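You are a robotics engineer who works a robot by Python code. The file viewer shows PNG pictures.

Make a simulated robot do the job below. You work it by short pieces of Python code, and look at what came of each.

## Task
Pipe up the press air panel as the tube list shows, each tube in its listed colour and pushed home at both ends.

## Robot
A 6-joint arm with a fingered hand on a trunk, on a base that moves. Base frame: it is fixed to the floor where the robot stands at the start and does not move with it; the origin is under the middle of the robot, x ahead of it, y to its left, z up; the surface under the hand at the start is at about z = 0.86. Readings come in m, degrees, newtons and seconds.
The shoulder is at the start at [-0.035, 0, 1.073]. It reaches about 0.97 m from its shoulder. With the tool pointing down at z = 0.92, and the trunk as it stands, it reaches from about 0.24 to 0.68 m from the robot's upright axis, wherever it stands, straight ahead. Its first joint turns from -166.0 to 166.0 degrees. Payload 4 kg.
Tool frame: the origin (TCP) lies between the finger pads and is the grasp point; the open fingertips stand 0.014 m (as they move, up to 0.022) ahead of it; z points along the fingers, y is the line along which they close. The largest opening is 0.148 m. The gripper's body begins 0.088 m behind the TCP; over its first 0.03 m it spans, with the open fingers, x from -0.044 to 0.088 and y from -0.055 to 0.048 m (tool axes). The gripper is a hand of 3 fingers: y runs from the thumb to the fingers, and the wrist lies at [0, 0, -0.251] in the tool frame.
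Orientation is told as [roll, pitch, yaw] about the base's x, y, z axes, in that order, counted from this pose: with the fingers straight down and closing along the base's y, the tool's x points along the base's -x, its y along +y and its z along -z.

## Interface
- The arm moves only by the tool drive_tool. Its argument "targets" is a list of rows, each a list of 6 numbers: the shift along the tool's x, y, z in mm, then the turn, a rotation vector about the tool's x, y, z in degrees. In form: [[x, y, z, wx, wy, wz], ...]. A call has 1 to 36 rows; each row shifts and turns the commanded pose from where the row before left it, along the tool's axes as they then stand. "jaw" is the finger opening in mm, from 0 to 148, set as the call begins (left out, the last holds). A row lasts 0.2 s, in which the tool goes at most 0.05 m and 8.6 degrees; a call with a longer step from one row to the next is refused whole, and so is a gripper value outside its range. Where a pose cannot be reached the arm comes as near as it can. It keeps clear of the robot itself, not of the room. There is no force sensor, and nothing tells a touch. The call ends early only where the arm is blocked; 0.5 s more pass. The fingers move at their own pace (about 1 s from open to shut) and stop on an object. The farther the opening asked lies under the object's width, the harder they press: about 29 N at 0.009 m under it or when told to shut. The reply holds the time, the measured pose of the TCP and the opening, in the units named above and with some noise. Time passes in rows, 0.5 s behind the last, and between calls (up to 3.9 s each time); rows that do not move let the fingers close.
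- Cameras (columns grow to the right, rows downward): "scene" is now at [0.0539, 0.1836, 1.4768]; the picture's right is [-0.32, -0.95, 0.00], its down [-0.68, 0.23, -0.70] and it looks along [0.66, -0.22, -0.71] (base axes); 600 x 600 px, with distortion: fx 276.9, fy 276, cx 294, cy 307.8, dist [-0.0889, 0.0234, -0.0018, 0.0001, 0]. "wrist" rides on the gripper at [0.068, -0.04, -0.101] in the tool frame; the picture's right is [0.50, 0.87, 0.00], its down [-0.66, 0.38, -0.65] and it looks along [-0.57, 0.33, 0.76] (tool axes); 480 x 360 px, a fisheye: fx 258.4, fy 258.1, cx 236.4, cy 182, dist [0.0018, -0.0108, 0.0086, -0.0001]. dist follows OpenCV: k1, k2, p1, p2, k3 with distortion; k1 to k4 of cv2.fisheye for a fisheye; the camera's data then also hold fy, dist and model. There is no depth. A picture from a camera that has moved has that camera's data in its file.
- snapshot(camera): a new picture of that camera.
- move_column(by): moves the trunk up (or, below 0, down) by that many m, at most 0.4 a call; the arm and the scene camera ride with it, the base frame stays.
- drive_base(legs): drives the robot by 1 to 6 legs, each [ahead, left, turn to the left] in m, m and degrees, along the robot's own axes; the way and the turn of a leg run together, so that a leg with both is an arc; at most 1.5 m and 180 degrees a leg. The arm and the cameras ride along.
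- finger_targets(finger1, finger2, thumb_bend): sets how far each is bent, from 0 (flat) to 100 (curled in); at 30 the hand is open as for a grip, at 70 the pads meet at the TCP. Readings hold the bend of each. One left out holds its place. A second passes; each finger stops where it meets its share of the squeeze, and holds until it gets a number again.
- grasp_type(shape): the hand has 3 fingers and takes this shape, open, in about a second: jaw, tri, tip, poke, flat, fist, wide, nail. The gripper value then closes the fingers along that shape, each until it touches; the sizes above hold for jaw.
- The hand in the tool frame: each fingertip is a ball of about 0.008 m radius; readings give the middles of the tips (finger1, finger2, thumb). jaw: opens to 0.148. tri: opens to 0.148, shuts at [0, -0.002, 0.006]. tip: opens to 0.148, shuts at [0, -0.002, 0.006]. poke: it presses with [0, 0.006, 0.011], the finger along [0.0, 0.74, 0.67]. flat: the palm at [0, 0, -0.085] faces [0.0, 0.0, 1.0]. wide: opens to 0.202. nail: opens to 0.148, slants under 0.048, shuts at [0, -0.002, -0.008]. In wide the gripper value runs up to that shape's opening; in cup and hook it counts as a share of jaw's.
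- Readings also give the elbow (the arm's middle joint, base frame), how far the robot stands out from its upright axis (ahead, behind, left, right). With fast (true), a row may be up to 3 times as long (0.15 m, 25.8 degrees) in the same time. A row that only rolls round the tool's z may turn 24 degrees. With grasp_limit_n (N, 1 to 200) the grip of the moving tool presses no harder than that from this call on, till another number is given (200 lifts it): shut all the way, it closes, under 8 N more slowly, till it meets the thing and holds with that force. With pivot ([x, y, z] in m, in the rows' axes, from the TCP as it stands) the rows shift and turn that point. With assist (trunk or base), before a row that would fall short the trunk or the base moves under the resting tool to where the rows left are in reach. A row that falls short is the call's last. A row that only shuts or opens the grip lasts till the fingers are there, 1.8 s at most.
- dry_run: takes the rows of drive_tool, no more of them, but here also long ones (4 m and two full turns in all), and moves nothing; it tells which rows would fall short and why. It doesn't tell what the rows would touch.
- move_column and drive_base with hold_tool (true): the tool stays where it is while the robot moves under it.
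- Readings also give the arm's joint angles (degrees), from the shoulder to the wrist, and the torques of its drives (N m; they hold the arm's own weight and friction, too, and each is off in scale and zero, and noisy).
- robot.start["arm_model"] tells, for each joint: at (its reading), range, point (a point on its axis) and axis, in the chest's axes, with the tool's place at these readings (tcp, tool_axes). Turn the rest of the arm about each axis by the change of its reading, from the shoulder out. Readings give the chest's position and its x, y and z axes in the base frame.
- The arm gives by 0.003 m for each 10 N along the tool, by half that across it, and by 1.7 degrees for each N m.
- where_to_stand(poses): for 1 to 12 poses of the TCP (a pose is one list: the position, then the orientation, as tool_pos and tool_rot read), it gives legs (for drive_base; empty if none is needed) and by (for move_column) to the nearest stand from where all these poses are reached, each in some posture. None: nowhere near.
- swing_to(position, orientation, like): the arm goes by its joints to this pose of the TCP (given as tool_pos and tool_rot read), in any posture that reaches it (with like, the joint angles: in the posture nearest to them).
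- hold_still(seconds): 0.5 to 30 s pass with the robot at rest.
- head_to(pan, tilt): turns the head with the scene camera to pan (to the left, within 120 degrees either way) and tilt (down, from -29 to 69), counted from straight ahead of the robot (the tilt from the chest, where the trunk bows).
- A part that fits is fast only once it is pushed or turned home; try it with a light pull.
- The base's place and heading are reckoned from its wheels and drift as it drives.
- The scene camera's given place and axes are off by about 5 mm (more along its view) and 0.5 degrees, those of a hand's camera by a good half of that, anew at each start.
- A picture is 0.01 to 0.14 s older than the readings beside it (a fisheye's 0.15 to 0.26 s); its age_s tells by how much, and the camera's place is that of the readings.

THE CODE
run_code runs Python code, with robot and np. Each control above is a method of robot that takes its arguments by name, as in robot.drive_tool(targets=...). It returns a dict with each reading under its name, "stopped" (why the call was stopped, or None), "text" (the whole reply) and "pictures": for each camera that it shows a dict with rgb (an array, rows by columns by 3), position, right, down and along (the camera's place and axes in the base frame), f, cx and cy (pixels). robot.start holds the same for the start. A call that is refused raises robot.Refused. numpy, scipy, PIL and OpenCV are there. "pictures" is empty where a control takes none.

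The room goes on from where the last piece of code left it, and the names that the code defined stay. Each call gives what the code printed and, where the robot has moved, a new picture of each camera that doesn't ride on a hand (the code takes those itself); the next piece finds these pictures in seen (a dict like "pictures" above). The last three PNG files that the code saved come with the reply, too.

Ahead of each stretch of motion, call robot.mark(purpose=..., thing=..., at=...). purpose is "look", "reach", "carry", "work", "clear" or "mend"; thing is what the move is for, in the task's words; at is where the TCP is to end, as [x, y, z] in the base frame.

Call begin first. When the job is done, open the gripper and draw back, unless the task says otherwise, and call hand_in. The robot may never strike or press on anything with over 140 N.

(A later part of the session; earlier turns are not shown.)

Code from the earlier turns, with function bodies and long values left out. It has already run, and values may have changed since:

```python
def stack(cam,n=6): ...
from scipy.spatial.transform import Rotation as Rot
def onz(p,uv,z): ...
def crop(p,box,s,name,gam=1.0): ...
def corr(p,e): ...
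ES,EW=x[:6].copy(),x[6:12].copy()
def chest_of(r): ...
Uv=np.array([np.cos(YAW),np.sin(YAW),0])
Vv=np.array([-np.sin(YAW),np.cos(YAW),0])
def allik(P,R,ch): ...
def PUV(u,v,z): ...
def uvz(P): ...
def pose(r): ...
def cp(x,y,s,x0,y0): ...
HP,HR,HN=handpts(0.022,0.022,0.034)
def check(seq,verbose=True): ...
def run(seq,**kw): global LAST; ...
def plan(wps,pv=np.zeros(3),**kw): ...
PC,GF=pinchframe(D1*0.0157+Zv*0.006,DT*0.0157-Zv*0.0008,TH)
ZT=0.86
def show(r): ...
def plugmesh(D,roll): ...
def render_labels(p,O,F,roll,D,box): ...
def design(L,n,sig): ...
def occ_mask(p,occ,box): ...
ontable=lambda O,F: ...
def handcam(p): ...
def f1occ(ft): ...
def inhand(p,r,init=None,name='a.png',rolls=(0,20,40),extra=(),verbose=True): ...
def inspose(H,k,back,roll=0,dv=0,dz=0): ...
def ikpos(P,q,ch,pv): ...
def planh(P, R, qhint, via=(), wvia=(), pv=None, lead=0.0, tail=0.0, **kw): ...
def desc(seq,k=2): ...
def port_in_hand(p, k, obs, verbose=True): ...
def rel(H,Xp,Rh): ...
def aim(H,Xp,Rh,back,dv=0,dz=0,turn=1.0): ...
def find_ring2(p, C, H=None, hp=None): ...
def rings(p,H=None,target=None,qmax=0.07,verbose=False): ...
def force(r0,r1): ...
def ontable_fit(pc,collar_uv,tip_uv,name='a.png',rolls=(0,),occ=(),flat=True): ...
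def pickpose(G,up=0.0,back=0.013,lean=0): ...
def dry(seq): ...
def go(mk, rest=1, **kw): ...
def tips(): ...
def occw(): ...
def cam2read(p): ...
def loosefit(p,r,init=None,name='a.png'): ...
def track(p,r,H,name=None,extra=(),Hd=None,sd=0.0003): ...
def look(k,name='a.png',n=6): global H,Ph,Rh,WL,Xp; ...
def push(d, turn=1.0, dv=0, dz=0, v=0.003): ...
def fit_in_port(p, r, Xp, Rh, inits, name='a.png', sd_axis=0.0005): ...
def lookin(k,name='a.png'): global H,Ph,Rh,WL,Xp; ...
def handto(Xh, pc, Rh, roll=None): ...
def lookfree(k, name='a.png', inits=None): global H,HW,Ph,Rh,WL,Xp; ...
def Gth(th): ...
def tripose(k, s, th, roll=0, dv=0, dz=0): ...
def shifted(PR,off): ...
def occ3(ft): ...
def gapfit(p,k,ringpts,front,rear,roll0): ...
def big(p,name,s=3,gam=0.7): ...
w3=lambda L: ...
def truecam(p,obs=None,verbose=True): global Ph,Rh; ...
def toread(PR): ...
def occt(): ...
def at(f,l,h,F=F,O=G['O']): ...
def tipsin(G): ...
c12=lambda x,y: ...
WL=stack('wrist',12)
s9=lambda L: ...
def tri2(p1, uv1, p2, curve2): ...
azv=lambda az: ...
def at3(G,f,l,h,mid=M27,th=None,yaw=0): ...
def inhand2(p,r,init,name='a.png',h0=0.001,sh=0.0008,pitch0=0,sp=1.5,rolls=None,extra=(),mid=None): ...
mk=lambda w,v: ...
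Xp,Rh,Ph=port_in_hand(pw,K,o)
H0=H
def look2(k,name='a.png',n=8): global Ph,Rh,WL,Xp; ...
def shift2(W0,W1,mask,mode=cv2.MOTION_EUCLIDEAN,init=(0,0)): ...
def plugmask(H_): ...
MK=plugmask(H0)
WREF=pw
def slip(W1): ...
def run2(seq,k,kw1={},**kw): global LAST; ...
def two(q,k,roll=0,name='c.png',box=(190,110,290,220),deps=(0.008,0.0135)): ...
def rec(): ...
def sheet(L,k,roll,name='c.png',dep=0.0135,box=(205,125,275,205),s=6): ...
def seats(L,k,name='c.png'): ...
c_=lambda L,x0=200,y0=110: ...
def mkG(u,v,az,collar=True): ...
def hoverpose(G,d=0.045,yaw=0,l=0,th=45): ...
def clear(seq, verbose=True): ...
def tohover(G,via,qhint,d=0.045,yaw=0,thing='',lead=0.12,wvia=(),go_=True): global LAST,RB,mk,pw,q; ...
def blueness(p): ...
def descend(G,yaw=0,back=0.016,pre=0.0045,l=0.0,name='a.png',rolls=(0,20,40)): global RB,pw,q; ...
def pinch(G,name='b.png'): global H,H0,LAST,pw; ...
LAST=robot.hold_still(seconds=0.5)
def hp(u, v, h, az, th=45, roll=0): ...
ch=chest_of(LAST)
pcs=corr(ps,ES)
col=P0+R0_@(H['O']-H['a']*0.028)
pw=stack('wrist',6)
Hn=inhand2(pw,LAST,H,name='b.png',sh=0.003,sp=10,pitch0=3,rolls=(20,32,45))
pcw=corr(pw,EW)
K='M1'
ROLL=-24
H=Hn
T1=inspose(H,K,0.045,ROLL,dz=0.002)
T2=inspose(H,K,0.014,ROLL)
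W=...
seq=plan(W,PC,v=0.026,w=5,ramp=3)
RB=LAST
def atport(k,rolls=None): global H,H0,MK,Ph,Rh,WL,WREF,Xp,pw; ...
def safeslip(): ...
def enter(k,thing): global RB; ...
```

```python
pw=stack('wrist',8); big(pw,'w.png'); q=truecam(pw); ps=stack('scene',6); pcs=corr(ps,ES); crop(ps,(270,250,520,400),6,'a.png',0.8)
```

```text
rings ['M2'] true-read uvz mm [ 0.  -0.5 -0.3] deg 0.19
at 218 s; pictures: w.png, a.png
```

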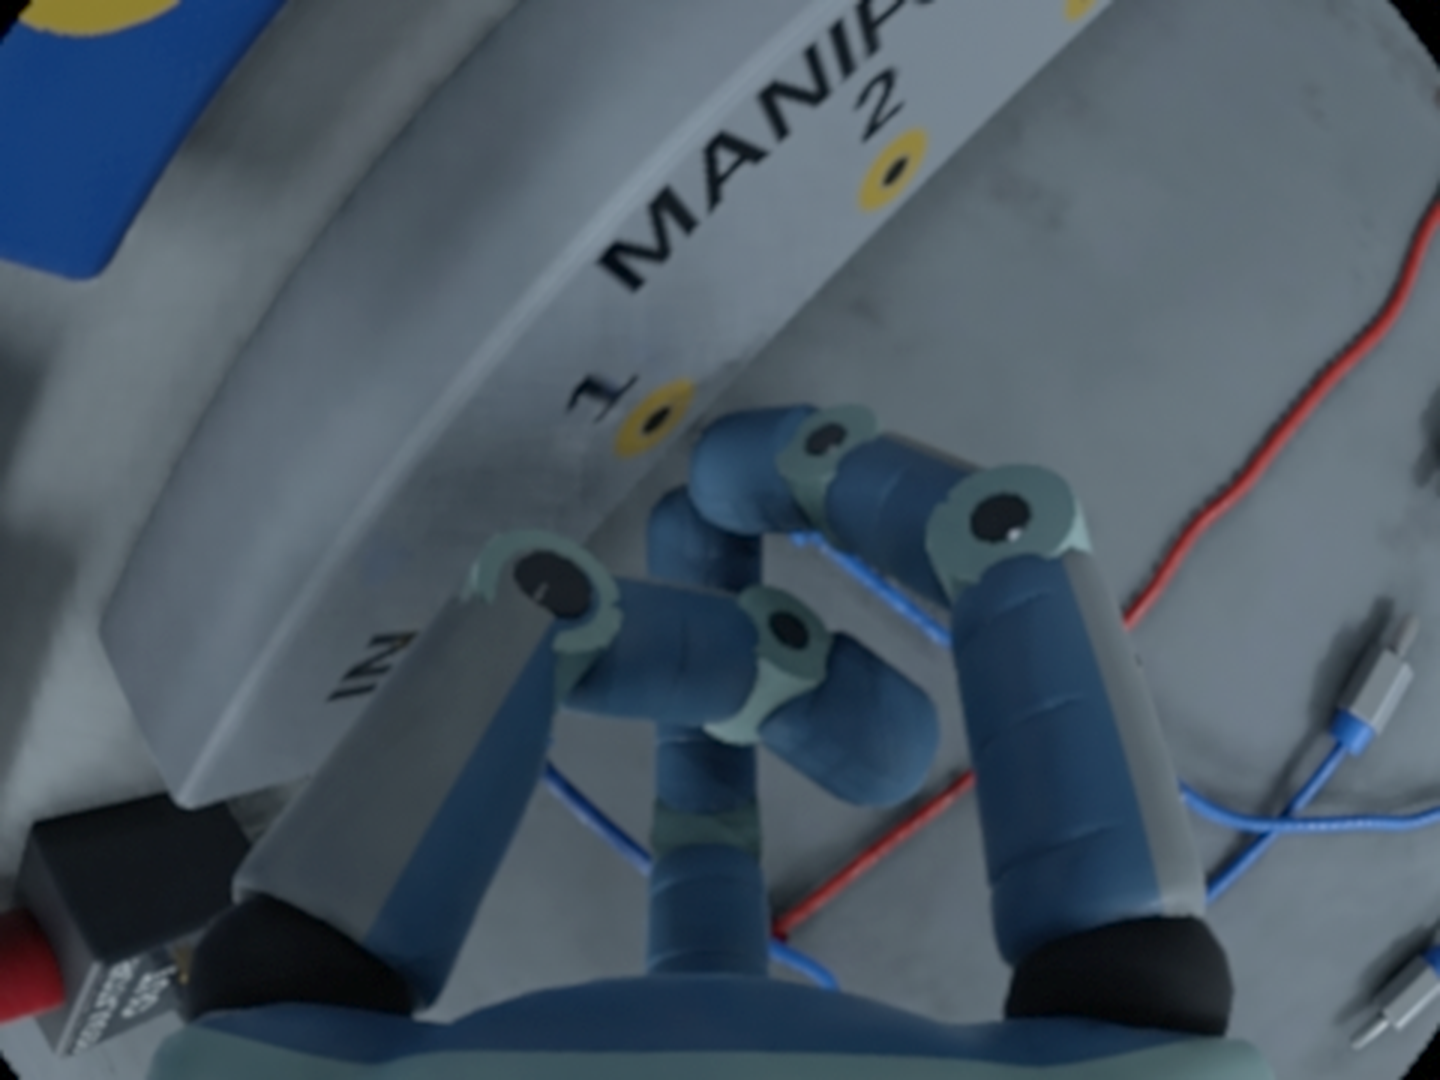

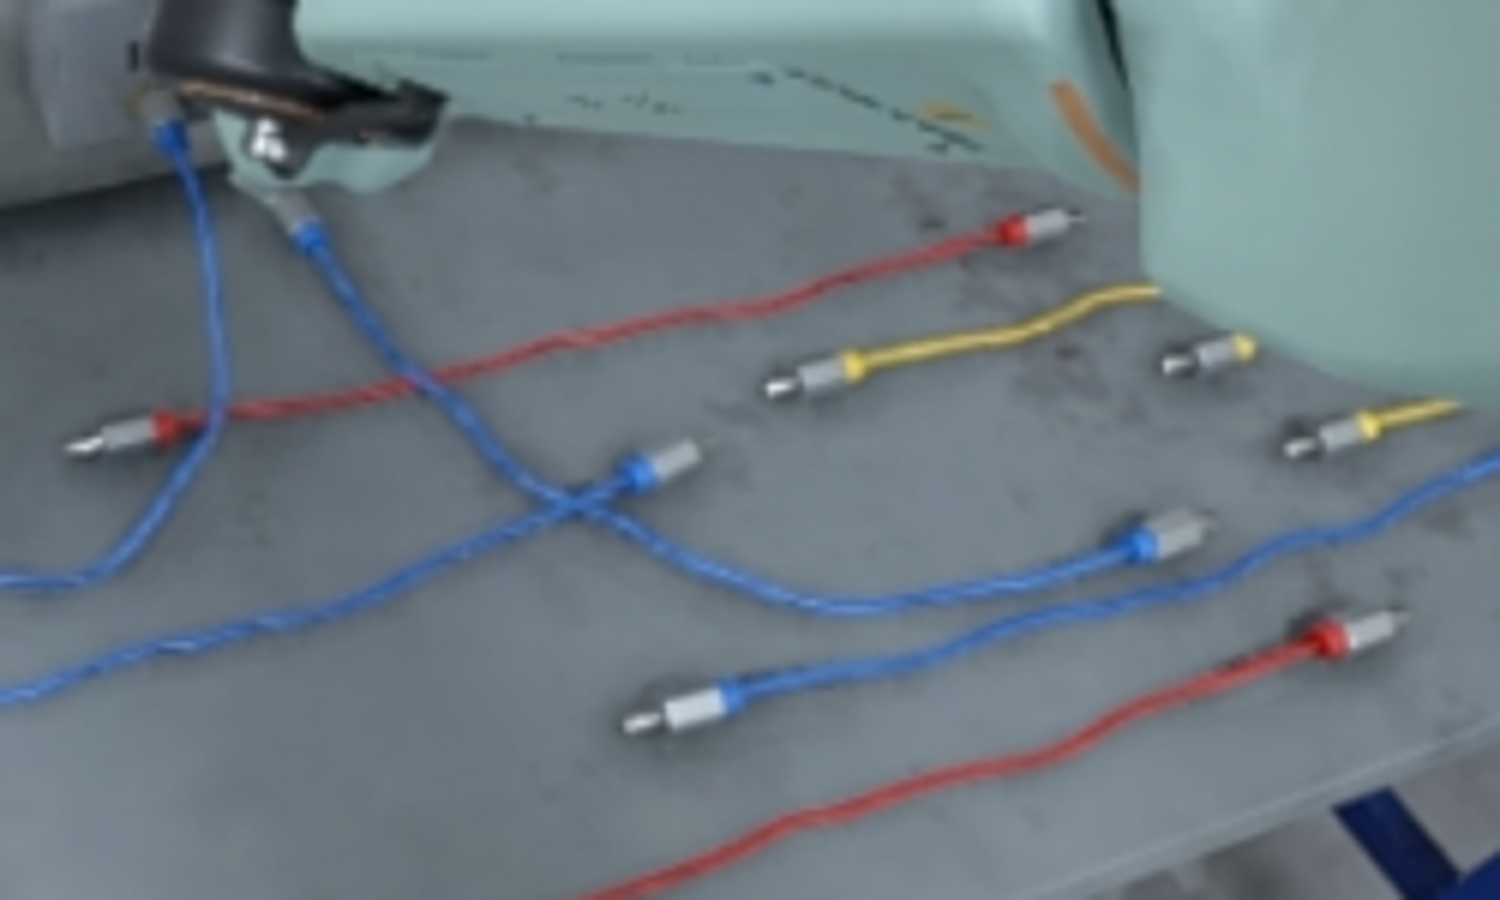

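```python
import inspect
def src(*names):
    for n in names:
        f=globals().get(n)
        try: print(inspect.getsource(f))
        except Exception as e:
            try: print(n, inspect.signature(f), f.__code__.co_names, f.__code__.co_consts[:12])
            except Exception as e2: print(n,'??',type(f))
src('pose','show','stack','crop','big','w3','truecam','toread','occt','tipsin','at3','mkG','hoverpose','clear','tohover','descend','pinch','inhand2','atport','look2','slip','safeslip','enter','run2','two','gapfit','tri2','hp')
```

```text
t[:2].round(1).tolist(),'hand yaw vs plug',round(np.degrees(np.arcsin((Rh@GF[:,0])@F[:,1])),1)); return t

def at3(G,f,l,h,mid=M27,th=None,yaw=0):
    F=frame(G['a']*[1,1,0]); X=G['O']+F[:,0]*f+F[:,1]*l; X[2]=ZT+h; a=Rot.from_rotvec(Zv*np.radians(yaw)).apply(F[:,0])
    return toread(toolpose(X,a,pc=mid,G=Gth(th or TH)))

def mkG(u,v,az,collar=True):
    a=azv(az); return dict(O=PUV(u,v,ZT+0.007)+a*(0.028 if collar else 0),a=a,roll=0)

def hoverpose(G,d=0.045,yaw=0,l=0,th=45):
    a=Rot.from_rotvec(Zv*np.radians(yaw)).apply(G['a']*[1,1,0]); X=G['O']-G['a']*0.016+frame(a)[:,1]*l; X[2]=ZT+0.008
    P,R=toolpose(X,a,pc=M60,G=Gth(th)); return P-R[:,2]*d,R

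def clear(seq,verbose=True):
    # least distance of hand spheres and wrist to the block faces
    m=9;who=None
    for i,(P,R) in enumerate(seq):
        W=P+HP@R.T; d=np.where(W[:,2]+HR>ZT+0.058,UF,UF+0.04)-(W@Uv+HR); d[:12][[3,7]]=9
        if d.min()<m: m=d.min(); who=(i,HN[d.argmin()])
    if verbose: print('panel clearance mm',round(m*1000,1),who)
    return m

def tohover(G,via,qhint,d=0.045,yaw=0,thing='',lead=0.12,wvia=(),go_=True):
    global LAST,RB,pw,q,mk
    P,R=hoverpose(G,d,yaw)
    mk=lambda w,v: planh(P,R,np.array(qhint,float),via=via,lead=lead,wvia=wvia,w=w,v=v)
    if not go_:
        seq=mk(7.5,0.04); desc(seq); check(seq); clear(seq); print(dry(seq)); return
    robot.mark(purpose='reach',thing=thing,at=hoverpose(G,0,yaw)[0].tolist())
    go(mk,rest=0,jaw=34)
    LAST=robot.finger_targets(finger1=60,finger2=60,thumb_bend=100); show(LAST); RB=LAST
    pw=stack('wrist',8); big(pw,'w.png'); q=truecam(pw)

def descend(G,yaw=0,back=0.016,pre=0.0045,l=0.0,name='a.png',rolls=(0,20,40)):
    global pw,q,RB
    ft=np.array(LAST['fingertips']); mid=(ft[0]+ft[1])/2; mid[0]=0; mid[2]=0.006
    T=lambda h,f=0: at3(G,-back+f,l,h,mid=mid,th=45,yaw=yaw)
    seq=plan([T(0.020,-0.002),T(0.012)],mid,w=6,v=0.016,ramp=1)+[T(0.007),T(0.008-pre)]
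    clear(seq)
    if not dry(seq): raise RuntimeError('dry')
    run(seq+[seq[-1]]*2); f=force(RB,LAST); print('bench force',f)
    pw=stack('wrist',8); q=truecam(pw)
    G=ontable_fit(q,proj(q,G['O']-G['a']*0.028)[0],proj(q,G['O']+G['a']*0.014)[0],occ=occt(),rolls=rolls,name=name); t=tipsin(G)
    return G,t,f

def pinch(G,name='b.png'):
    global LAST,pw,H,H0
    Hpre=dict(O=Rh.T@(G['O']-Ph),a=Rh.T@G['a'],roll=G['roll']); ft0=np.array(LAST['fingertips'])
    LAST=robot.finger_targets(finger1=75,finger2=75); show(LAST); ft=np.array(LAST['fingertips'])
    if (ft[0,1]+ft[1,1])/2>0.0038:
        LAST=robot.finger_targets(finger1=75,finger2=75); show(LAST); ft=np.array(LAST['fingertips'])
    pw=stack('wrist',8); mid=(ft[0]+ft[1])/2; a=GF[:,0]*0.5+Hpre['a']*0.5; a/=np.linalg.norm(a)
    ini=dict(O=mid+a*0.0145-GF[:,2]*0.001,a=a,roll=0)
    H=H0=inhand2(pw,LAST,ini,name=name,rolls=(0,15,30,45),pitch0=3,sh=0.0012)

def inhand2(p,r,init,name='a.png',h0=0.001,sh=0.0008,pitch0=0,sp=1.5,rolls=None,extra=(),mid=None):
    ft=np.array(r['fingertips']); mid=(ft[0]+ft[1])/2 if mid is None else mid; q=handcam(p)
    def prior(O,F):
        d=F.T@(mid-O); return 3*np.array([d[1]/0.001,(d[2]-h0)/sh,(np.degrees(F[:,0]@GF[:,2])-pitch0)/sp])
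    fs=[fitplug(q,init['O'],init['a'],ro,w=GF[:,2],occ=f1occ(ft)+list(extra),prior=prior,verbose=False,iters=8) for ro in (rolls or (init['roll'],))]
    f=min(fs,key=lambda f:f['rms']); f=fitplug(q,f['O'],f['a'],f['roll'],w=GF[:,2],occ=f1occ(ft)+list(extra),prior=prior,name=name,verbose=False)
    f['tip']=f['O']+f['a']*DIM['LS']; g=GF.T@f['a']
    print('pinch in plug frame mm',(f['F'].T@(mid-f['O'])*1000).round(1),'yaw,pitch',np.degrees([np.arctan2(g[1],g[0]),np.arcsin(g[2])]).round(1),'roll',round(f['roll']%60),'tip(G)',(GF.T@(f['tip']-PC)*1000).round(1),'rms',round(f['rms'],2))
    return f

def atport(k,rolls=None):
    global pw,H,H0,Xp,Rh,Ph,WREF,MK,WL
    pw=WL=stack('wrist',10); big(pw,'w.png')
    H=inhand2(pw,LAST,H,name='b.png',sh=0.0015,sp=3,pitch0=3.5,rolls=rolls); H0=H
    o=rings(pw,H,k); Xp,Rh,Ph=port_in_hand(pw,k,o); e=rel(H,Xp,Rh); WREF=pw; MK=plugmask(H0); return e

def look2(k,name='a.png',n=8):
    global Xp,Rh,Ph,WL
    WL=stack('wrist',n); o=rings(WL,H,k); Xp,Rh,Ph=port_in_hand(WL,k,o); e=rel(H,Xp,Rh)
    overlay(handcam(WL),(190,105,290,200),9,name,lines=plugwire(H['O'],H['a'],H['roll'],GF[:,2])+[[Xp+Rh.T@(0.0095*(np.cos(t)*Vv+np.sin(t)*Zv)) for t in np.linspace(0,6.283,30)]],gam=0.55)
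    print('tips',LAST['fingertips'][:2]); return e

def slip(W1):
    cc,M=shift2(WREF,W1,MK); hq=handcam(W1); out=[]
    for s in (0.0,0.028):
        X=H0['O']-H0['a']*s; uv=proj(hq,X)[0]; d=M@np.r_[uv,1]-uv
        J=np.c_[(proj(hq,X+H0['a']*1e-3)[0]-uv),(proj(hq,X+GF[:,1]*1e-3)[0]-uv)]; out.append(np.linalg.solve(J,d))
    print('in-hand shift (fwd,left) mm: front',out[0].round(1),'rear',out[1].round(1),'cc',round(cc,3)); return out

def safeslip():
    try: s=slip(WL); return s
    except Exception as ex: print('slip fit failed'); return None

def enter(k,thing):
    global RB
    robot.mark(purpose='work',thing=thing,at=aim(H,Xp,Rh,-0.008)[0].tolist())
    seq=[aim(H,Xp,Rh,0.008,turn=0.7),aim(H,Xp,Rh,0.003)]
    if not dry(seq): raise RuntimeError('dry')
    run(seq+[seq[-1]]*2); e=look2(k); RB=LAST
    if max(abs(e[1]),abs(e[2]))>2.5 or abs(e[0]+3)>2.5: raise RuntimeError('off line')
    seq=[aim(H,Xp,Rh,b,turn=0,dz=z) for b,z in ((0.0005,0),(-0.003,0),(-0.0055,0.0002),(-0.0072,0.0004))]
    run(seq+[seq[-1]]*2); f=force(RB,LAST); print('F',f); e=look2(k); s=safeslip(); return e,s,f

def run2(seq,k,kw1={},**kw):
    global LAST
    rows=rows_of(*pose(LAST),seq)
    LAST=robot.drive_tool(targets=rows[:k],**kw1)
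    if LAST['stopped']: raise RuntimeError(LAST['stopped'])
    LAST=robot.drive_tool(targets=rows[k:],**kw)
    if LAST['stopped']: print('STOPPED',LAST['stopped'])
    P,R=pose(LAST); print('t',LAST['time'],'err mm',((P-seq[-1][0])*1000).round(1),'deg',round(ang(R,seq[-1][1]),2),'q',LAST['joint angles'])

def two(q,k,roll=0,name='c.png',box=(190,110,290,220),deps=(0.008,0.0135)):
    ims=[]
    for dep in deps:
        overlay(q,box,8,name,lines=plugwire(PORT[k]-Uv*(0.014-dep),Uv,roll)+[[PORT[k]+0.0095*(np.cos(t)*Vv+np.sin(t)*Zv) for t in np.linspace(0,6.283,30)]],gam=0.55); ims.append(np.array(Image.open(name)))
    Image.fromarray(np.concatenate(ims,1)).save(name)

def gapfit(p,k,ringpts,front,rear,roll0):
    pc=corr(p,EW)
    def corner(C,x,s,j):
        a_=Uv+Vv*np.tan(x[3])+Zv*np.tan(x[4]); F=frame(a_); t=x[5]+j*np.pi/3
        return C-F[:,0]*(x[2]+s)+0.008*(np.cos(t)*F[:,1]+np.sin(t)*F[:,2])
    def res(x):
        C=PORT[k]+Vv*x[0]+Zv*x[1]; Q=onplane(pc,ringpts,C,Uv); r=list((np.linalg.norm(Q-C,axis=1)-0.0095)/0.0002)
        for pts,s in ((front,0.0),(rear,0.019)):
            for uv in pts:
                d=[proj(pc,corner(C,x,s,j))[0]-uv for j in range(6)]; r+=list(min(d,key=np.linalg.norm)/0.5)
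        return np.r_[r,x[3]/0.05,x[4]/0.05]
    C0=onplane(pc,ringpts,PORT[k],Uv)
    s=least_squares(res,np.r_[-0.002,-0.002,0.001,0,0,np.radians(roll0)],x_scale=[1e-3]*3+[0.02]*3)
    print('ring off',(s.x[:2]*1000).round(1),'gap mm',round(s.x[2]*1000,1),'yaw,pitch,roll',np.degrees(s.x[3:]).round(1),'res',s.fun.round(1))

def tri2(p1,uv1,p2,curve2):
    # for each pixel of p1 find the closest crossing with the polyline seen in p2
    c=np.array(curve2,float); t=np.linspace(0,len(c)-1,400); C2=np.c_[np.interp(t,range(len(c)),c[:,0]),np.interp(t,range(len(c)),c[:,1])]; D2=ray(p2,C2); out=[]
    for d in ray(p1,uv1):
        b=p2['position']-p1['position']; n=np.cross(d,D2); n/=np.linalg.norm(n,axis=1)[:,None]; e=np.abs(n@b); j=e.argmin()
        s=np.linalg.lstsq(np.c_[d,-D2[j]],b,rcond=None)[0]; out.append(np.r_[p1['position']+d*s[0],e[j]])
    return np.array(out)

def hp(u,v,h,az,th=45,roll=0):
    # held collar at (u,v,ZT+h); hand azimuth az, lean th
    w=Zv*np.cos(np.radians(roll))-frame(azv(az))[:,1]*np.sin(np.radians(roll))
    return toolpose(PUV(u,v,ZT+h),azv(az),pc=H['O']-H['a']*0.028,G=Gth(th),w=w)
at 218 s; pictures: none, as the robot has not moved
```

```python
ps=stack('scene',8); big(ps,'s.png',2); pw=stack('wrist',8); big(pw,'w.png'); show(LAST)
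print(LAST['text'])
```

```text
217.2 fingers [72.0, 71.0, 100.0] [[0.0045, 0.0026, 0.0016], [-0.0062, 0.0029, 0.0037], [-0.0001, 0.0281, -0.0391]] 0.0336
time: 217.2
tool_pos: [0.5843, 0.1366, 0.952]
tool_rot: [-39.8, 23.8, 106.6]
opening: 0.0336
shape: fingers
bend: [72.0, 71.0, 100.0]
fingertips: [[0.0045, 0.0026, 0.0016], [-0.0062, 0.0029, 0.0037], [-0.0001, 0.0281, -0.0391]]
joint angles: [-22.7, 8.9, 0.0, 104.2, 115.9, -28.4, 46.3]
joint torques: [-1.67, -22.52, -0.09, -8.3, -0.4, 0.25, -0.02]
elbow: [0.1313, 0.0384, 1.2906]
joints allow a turn about the tool's z of: [120.0, -220.0]
trunk travel left (down, up): [-0.106, 0.211]
robot x, y, heading: [-0.0019, 0.0012, 0.3]
stands out: [0.6, 0.318, 0.334, 0.26]
chest position: [-0.0625, -0.0002, 0.9613]
chest axes: [[0.9769, 0.0, -0.2135], [0.0, 1.0, 0.0], [0.2135, 0.0, 0.9769]]
head pan, tilt: [0.1, 47.1]
at 218 s; pictures: s.png, w.png
```

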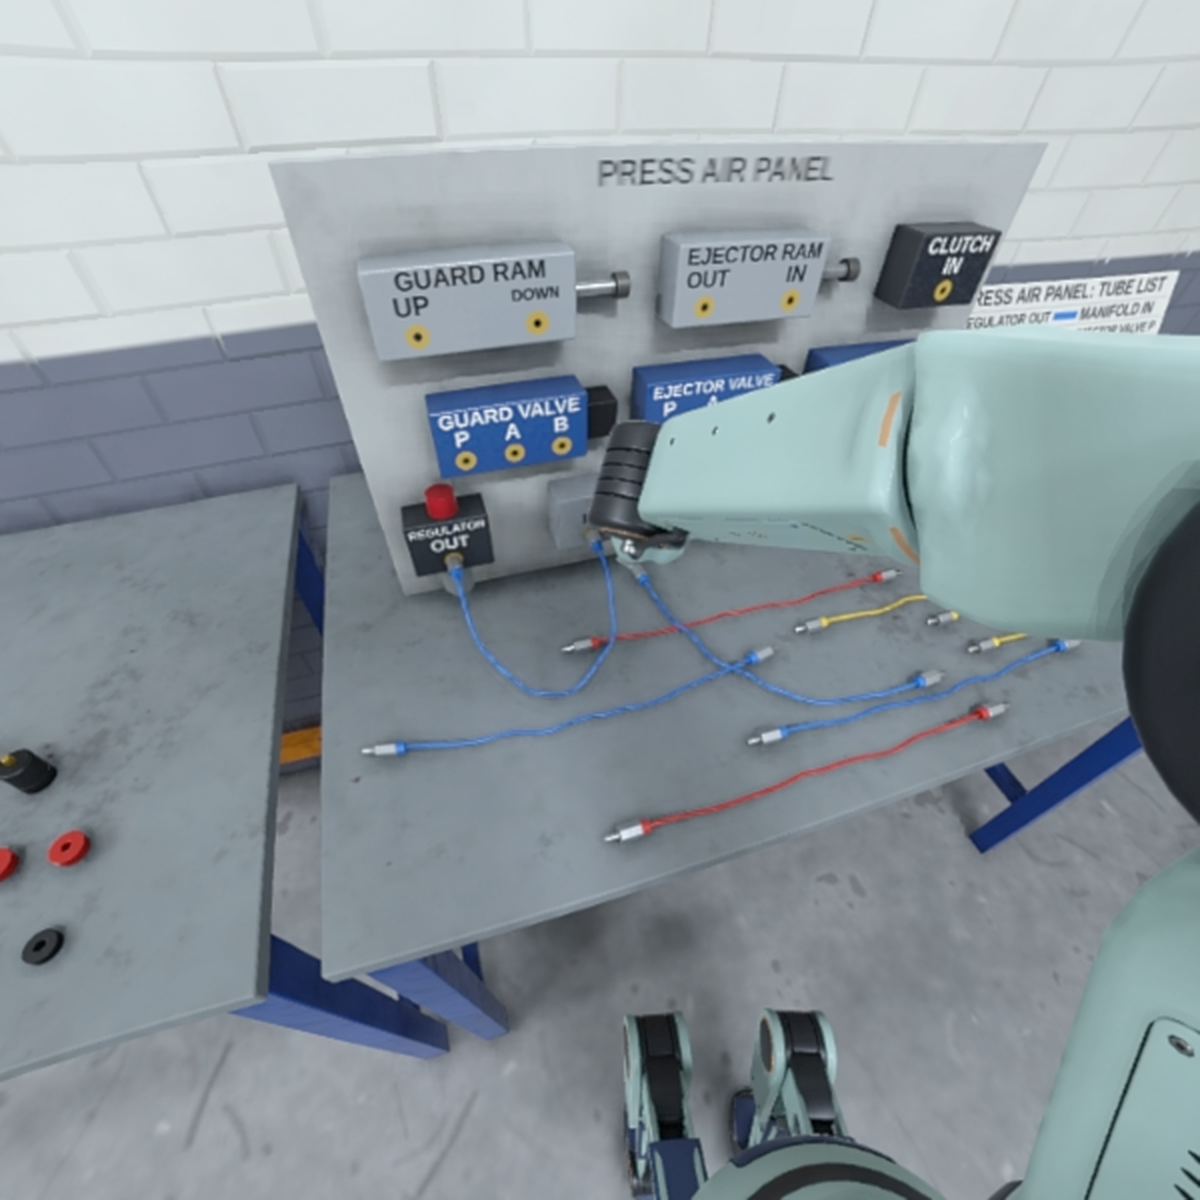

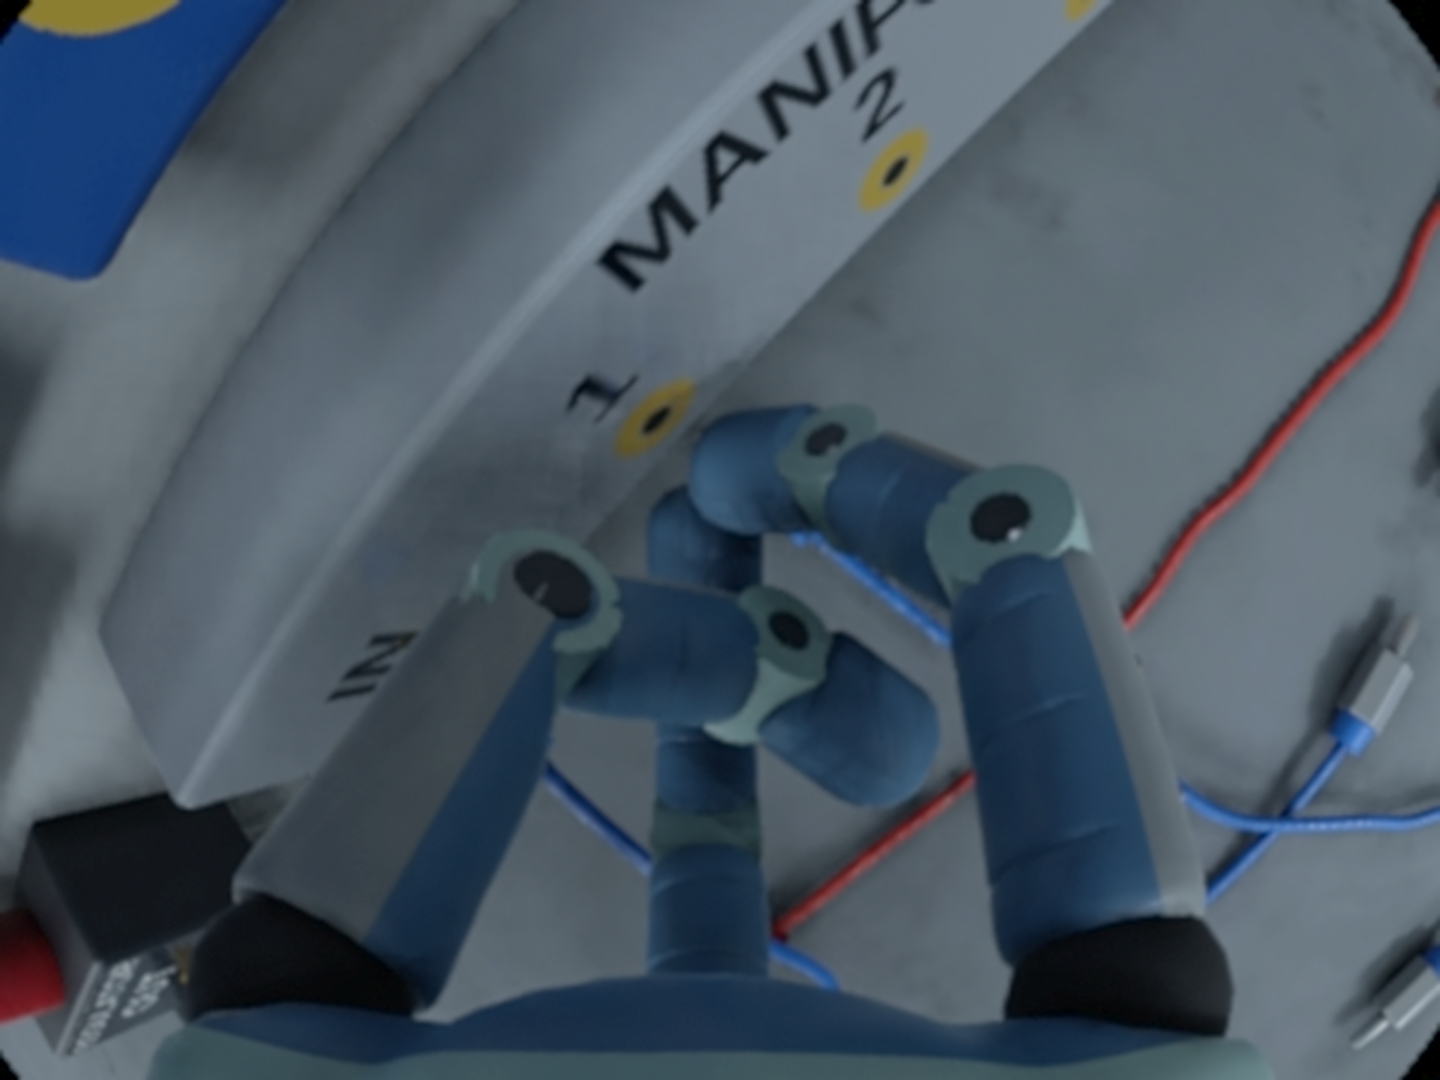

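```python
crop(ps,(295,260,355,320),14,'a.png',0.8)
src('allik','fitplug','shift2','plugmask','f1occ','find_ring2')
print(HN,HR,HP.round(3))
```

```text
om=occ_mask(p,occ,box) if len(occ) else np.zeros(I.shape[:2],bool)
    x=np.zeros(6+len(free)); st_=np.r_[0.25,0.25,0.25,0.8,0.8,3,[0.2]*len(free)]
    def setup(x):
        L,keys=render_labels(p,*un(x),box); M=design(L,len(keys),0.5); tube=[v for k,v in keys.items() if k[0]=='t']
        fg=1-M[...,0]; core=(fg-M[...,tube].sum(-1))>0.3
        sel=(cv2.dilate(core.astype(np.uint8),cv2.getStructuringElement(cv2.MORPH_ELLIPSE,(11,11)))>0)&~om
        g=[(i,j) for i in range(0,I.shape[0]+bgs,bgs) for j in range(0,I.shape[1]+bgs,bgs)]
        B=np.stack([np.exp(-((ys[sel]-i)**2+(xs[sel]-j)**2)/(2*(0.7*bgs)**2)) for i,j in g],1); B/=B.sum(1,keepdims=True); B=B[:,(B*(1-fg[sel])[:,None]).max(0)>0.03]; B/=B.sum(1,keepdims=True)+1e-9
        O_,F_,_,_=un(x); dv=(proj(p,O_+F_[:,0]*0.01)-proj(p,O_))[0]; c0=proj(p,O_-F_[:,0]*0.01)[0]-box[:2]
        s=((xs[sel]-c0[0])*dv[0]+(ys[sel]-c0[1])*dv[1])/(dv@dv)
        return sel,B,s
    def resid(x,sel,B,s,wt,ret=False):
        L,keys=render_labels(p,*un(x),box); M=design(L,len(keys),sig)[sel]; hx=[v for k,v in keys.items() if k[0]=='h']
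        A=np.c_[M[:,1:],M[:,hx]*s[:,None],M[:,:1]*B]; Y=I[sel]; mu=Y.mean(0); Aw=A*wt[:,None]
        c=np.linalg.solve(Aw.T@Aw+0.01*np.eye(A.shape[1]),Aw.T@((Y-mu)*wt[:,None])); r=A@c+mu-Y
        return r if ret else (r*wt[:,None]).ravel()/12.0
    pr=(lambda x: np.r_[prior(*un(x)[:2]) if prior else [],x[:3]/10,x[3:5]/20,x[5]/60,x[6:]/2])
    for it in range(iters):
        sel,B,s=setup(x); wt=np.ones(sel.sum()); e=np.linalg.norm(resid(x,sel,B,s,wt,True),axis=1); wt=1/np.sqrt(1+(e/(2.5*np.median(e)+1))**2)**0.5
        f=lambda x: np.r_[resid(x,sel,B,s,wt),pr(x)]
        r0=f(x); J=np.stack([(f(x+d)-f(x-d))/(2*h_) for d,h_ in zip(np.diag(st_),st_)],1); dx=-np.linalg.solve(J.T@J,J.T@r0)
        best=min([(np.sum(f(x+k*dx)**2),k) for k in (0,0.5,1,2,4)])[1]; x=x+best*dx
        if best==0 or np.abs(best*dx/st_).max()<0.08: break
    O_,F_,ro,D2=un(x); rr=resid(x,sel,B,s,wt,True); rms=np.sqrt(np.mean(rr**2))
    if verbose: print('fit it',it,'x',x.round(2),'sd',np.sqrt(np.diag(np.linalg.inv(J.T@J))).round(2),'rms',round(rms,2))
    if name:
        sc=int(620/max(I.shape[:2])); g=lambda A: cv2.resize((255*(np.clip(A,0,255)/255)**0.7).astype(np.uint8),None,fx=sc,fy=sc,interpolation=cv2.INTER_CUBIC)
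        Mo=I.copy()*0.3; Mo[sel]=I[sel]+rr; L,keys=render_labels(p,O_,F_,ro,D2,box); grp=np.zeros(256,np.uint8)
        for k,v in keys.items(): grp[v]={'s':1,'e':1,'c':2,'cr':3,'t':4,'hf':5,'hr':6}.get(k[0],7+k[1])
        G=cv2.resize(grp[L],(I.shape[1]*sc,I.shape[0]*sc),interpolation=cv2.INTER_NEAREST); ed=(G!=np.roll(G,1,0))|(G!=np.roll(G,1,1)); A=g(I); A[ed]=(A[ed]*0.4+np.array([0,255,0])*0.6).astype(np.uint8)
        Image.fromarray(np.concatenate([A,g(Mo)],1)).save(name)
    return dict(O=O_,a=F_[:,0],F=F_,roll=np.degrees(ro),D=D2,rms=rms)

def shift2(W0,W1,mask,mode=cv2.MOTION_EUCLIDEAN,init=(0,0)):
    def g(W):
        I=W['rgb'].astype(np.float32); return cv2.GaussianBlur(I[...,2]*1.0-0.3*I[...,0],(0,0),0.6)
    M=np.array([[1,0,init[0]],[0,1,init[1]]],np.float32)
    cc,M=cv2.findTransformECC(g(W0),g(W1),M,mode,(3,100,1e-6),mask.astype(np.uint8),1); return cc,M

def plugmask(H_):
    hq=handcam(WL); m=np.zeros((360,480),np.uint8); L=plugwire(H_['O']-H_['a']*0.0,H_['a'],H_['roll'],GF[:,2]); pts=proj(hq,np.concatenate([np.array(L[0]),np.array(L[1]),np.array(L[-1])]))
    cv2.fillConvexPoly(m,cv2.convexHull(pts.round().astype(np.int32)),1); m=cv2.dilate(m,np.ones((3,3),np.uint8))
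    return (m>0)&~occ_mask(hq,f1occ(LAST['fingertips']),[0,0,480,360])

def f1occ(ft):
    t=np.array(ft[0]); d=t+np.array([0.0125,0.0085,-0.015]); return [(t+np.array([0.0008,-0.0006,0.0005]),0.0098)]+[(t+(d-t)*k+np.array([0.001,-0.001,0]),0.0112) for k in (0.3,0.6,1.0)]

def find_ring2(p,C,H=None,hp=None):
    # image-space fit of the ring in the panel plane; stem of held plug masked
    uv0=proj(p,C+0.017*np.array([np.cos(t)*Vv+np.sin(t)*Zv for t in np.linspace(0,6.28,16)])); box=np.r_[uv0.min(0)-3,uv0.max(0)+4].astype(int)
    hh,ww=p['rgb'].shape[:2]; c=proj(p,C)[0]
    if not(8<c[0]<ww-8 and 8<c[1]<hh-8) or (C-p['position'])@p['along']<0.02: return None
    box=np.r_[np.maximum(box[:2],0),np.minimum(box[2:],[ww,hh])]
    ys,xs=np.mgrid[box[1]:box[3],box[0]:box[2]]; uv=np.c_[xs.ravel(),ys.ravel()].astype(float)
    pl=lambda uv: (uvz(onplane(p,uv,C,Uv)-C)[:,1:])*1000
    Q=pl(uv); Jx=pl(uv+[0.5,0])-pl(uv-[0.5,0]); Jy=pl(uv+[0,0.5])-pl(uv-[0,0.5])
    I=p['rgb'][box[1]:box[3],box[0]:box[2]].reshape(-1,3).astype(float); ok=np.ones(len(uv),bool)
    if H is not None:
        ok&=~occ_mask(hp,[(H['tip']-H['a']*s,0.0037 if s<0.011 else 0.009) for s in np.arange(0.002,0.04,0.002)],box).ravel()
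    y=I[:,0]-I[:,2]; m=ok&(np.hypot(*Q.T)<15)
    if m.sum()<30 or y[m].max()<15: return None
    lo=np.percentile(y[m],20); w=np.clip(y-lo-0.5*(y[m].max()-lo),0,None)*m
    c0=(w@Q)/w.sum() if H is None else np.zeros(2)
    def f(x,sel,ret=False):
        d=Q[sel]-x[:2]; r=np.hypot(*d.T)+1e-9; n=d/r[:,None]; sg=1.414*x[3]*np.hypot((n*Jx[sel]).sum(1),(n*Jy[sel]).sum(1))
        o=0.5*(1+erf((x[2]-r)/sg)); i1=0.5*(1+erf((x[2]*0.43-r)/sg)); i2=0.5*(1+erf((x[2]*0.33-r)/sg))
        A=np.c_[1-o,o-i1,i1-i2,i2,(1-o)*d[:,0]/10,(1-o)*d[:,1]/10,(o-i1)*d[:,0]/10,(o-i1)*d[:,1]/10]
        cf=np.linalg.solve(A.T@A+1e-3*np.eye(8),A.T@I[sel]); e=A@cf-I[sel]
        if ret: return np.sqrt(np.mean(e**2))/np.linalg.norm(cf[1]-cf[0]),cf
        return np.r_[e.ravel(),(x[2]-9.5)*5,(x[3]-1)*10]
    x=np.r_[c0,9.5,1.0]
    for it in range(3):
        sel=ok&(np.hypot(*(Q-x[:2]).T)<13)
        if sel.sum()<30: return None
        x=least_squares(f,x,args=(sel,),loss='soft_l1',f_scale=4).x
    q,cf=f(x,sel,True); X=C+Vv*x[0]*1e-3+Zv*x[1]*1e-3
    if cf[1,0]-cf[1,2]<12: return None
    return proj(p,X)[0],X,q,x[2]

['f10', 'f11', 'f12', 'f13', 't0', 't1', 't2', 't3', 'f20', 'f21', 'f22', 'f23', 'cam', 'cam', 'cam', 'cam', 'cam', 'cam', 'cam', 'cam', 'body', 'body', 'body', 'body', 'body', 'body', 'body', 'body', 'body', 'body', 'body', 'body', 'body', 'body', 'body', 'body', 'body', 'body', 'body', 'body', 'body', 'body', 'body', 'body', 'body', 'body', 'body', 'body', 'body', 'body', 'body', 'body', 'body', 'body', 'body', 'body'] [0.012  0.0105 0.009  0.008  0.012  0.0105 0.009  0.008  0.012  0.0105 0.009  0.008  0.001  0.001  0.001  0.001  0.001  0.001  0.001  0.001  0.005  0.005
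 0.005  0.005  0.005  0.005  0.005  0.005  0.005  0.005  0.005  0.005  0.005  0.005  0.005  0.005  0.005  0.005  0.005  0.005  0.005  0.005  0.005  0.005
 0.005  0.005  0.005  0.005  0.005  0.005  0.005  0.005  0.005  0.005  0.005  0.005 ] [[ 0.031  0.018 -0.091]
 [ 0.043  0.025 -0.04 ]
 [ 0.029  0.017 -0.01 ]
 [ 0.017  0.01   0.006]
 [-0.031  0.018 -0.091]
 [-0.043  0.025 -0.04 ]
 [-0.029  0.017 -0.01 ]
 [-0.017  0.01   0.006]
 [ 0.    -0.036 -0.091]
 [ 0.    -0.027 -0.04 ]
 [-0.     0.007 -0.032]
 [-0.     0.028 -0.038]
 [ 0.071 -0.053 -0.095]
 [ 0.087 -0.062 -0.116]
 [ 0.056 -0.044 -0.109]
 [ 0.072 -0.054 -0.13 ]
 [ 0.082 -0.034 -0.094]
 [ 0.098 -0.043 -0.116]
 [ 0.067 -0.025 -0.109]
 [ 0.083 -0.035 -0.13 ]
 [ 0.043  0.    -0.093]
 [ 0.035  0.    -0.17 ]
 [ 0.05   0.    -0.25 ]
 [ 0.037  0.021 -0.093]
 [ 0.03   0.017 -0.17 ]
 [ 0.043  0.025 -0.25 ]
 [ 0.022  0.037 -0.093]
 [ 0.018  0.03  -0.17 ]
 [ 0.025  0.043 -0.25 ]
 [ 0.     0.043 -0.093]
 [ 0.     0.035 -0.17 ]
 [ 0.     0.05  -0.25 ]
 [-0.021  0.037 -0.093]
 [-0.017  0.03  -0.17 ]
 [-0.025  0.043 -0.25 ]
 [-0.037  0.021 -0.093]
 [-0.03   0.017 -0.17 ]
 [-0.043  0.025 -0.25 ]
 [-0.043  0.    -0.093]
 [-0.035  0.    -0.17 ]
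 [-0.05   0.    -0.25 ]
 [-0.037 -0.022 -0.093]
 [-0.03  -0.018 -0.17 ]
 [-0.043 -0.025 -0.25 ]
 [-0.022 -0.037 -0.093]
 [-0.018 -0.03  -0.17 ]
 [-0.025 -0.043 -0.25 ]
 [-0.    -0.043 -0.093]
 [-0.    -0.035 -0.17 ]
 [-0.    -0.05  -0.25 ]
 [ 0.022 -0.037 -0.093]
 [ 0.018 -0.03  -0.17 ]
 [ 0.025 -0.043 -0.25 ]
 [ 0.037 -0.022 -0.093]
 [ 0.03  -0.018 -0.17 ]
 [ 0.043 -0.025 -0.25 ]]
at 218 s; pictures: a.png
```

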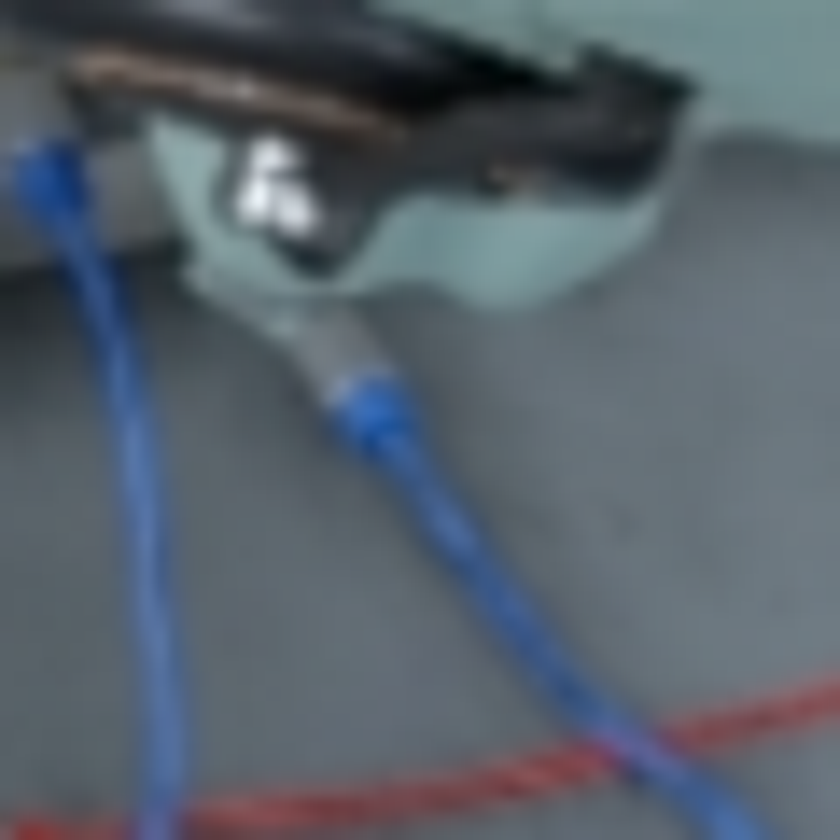

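```python
pc=corr(ps,ES)
A=onz(pc,[cp(378,418,14,295,260),cp(318,318,14,295,260)],ZT+0.007); print(uvz(A[0]),uvz(A[1])); a=A[1]-A[0]; print(np.degrees(np.arctan2(a@Vv,a@Uv)))
q=truecam(pw); B=onz(q,w3([(805,540),(945,640)]),ZT+0.006); print(uvz(B[0]),uvz(B[1]))
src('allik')
for az in (0,10,18,28):
    G=mkG(.585,-.03,az); P,R=hoverpose(G,0); print(az,allik(P,R,chest_of(LAST))); clear([(P,R)])
```

```text
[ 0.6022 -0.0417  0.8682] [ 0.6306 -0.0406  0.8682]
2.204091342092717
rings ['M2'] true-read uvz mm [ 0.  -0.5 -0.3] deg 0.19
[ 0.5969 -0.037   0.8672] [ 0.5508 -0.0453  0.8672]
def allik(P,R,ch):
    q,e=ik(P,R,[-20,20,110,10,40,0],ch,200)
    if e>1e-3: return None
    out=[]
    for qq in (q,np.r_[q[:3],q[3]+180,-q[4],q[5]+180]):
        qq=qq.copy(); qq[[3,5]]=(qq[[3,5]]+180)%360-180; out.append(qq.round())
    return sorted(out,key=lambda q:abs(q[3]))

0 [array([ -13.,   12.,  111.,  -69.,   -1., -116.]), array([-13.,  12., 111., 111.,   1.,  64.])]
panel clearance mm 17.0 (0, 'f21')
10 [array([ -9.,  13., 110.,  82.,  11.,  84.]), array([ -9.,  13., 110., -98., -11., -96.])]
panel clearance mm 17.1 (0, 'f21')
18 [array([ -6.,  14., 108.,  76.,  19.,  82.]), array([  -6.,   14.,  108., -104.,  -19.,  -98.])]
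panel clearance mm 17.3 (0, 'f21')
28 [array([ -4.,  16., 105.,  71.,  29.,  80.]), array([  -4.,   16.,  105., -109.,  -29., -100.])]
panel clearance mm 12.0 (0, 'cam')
at 218 s; pictures: none, as the robot has not moved
```

```python
print(robot.start['arm_model'] if not isinstance(robot.start['arm_model'],dict) else {k:v for k,v in robot.start['arm_model'].items()})
ch=chest_of(LAST)
for th in (45,50,54):
  for az in (-12,-6,0,6,12):
    G=mkG(.600,-.039,az); P,R=hoverpose(G,0,th=th); s=allik(P,R,ch); P2,R2=hoverpose(G,0.04,th=th); s2=allik(P2,R2,ch)
    P0,R0_=pose(LAST); row=np.r_[R0_.T@(P-P0)*1000,np.degrees(Rot.from_matrix(R0_.T@R).as_rotvec())]
    t=robot.dry_run(targets=[row.tolist()])['text']
    print(th,az,s[0],s2[0][3:],round(clear([(P,R)],False)*1000,1),t[:110])
```

```text
{'at': [-44.28, -5.33, 0.0, 71.59, -7.08, 106.63, -48.17], 'range': [[-164.0, 164.0], [-84.0, 118.0], [0.0, 0.0], [2.0, 147.0], [-164.0, 164.0], [-115.0, 115.0], [-172.0, 172.0]], 'point': [[0.03, 0.0, -0.1675], [0.03, 0.0, 0.0], [0.0225, -0.0073, 0.1118], [0.0322, 0.0021, 0.3763], [0.0937, 0.0621, 0.4556], [0.2477, 0.2123, 0.5502], [0.2596, 0.2123, 0.4813]], 'axis': [[0.0, 0.0, -1.0], [-0.6981, 0.716, 0.0], [0.0, 0.0, 0.0], [-0.6981, 0.716, 0.0], [0.6554, 0.639, 0.4026], [-0.6573, 0.7452, -0.1128], [0.1689, -0.0002, -0.9856]], 'slides': [False, False, False, False, False, False, False], 'tcp': [0.2901, 0.2123, 0.3032], 'tool_axes': [[-0.9856, 0.0001, -0.1689], [0.0001, 1.0, -0.0001], [0.1689, -0.0002, -0.9856]]}
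45 -12 [-16.  15. 108. -84.  10. -91.] [-75.  11. -99.] 2.1 every row is in reach
fingertips at the last pose, as now bent (base frame): [[0.604, 0.133, 0.879], [0.603, 0
45 -6 [-14.  14. 108. -81.   4. -99.] [ -61.    5. -119.] 2.0 every row is in reach
fingertips at the last pose, as now bent (base frame): [[0.604, 0.135, 0.879], [0.602, 0
45 0 [-12.  14. 108.  64.   2. 111.] [ 37.   4. 137.] 2.0 would fall short: row 1 (row 1: joint 4 at its end (1 is at the shoulder); short by 0.005 m and 2.0 degrees; a
45 6 [-10.  14. 107.  76.   8.  93.] [ 65.   9. 104.] 2.0 would fall short: row 1 (row 1: joint 4 at its end (1 is at the shoulder); short by 0.016 m and 7.0 degrees; a
45 12 [ -8.  15. 106.  75.  14.  89.] [69. 16. 95.] 2.1 would fall short: row 1 (row 1: joint 4 at its end (1 is at the shoulder); short by 0.027 m and 11.0 degrees; 
50 -12 [-16.  14. 112.  55. -13. 130.] [ 62. -13. 123.] 7.3 every row is in reach
fingertips at the last pose, as now bent (base frame): [[0.603, 0.133, 0.879], [0.602, 0
50 -6 [-14.  14. 112.  27.  -9. 153.] [ 34.  -8. 146.] 7.3 every row is in reach
fingertips at the last pose, as now bent (base frame): [[0.603, 0.135, 0.879], [0.601, 0
50 0 [ -12.   14.  112.  -20.   -8. -166.] [ -25.   -7. -160.] 7.3 would fall short: row 1 (row 1: the arm can't take that pose from this posture; short by 0.015 m and 6.0 degre
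50 6 [  -9.   14.  111.  -56.  -11. -135.] [ -64.  -11. -127.] 7.3 every row is in reach
fingertips at the last pose, as now bent (base frame): [[0.603, 0.138, 0.88], [0.599, 0.
50 12 [  -7.   15.  110.  -74.  -16. -122.] [ -81.  -17. -116.] 7.3 would fall short: row 1 (row 1: joint 4 at its end (1 is at the shoulder); short by 0.026 m and 11.0 degrees; 
54 -12 [-17.  14. 114.  38. -18. 147.] [ 43. -18. 143.] 11.4 every row is in reach
fingertips at the last pose, as now bent (base frame): [[0.602, 0.133, 0.88], [0.601, 0.
54 -6 [-14.  14. 115.  15. -15. 165.] [ 17. -15. 163.] 11.4 every row is in reach
fingertips at the last pose, as now bent (base frame): [[0.602, 0.134, 0.88], [0.6, 0.14
54 0 [ -11.   14.  115.  -13.  -15. -173.] [ -15.  -14. -171.] 11.4 would fall short: row 1 (row 1: the arm can't take that pose from this posture; short by 0.023 m and 9.0 degre
54 6 [  -9.   14.  114.  -39.  -17. -153.] [ -44.  -17. -148.] 11.4 would fall short: row 1 (row 1: the arm can't take that pose from this posture; short by 0.032 m and 13.0 degr
54 12 [  -6.   15.  113.  -58.  -21. -139.] [ -63.  -21. -134.] 11.4 would fall short: row 1 (row 1: the arm can't take that pose from this posture; short by 0.032 m and 14.0 degr
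at 218 s; pictures: scene
```

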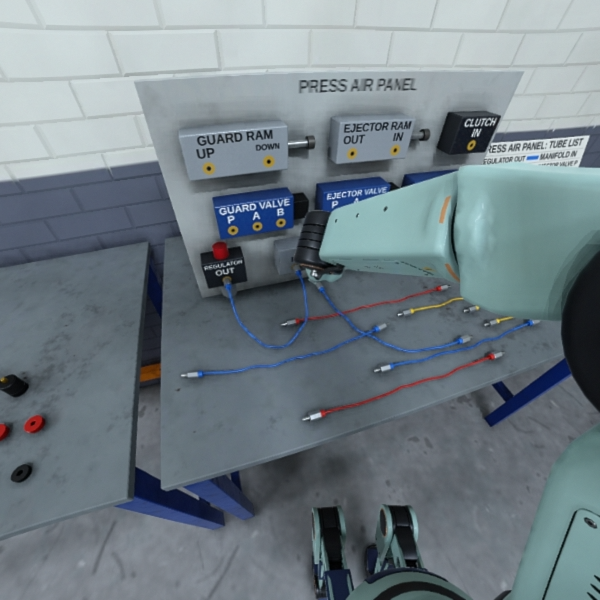

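```python
G=mkG(.600,-.039,6); THP=50
P,R=hoverpose(G,0.045,th=THP)
mk=lambda w,v: planh(P,R,np.array([-9,12,113,118,11,52.]),via=[PUV(.578,-.042,.935)],lead=0.1,w=w,v=v)
seq=mk(6,0.03); desc(seq,1); check(seq); clear(seq); print(dry(seq))
```

```text
[ 0.59  -0.042  0.942] az -2 el -5 roll -24
[ 0.583 -0.042  0.94 ] az 0 el -3 roll -20
[ 0.578 -0.042  0.935] az 2 el -1 roll -15
[ 0.578 -0.042  0.928] az 4 el 1 roll -10
[ 0.579 -0.042  0.916] az 5 el 3 roll -5
[ 0.58  -0.041  0.906] az 6 el 5 roll -1
[ 0.581 -0.041  0.902] az 6 el 5 roll 0
[ 0.581 -0.041  0.902] az 6 el 5 roll 0
rows 7 ok True ikerr 0.0 qend [ -8.   7. 116. 115.  11.  54.] min [-23.   4. 104. 114. -28.  46.] max [ -8.   9. 116. 116.  11.  54.] step [3. 2. 3. 1. 8. 2.] zmin 0.8924 umax 0.5981
panel clearance mm 22.1 (0, 'f21')
True
at 218 s; pictures: scene
```

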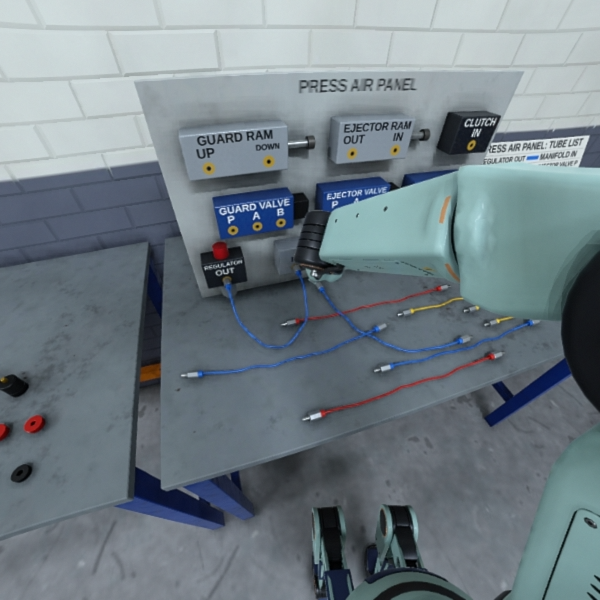

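```python
robot.mark(purpose='mend',thing='blue tube plug (fallen below manifold 1)',at=hoverpose(G,0,th=THP)[0].tolist())
run(seq+[seq[-1]],grasp_limit_n=200)
pwA=stack('wrist',8); big(pwA,'a.png',2)
LAST=robot.finger_targets(finger1=63,finger2=63); show(LAST); RB=LAST
pw=stack('wrist',8); big(pw,'w.png'); q=truecam(pw)
```

```text
t 219.8 err mm [ 1.1  0.1 -0.9] deg 0.47 q [-7.9, 7.4, 0.0, 116.3, 111.8, 11.5, 56.2]
220.8 fingers [63.0, 63.0, 100.0] [[0.0184, 0.0096, 0.006], [-0.0181, 0.0098, 0.0066], [0.0001, 0.0275, -0.0397]] 0.0373
rings ['M1'] true-read uvz mm [-1.9 -0.2  0.4] deg 0.26
at 221 s; pictures: scene, a.png, w.png
```

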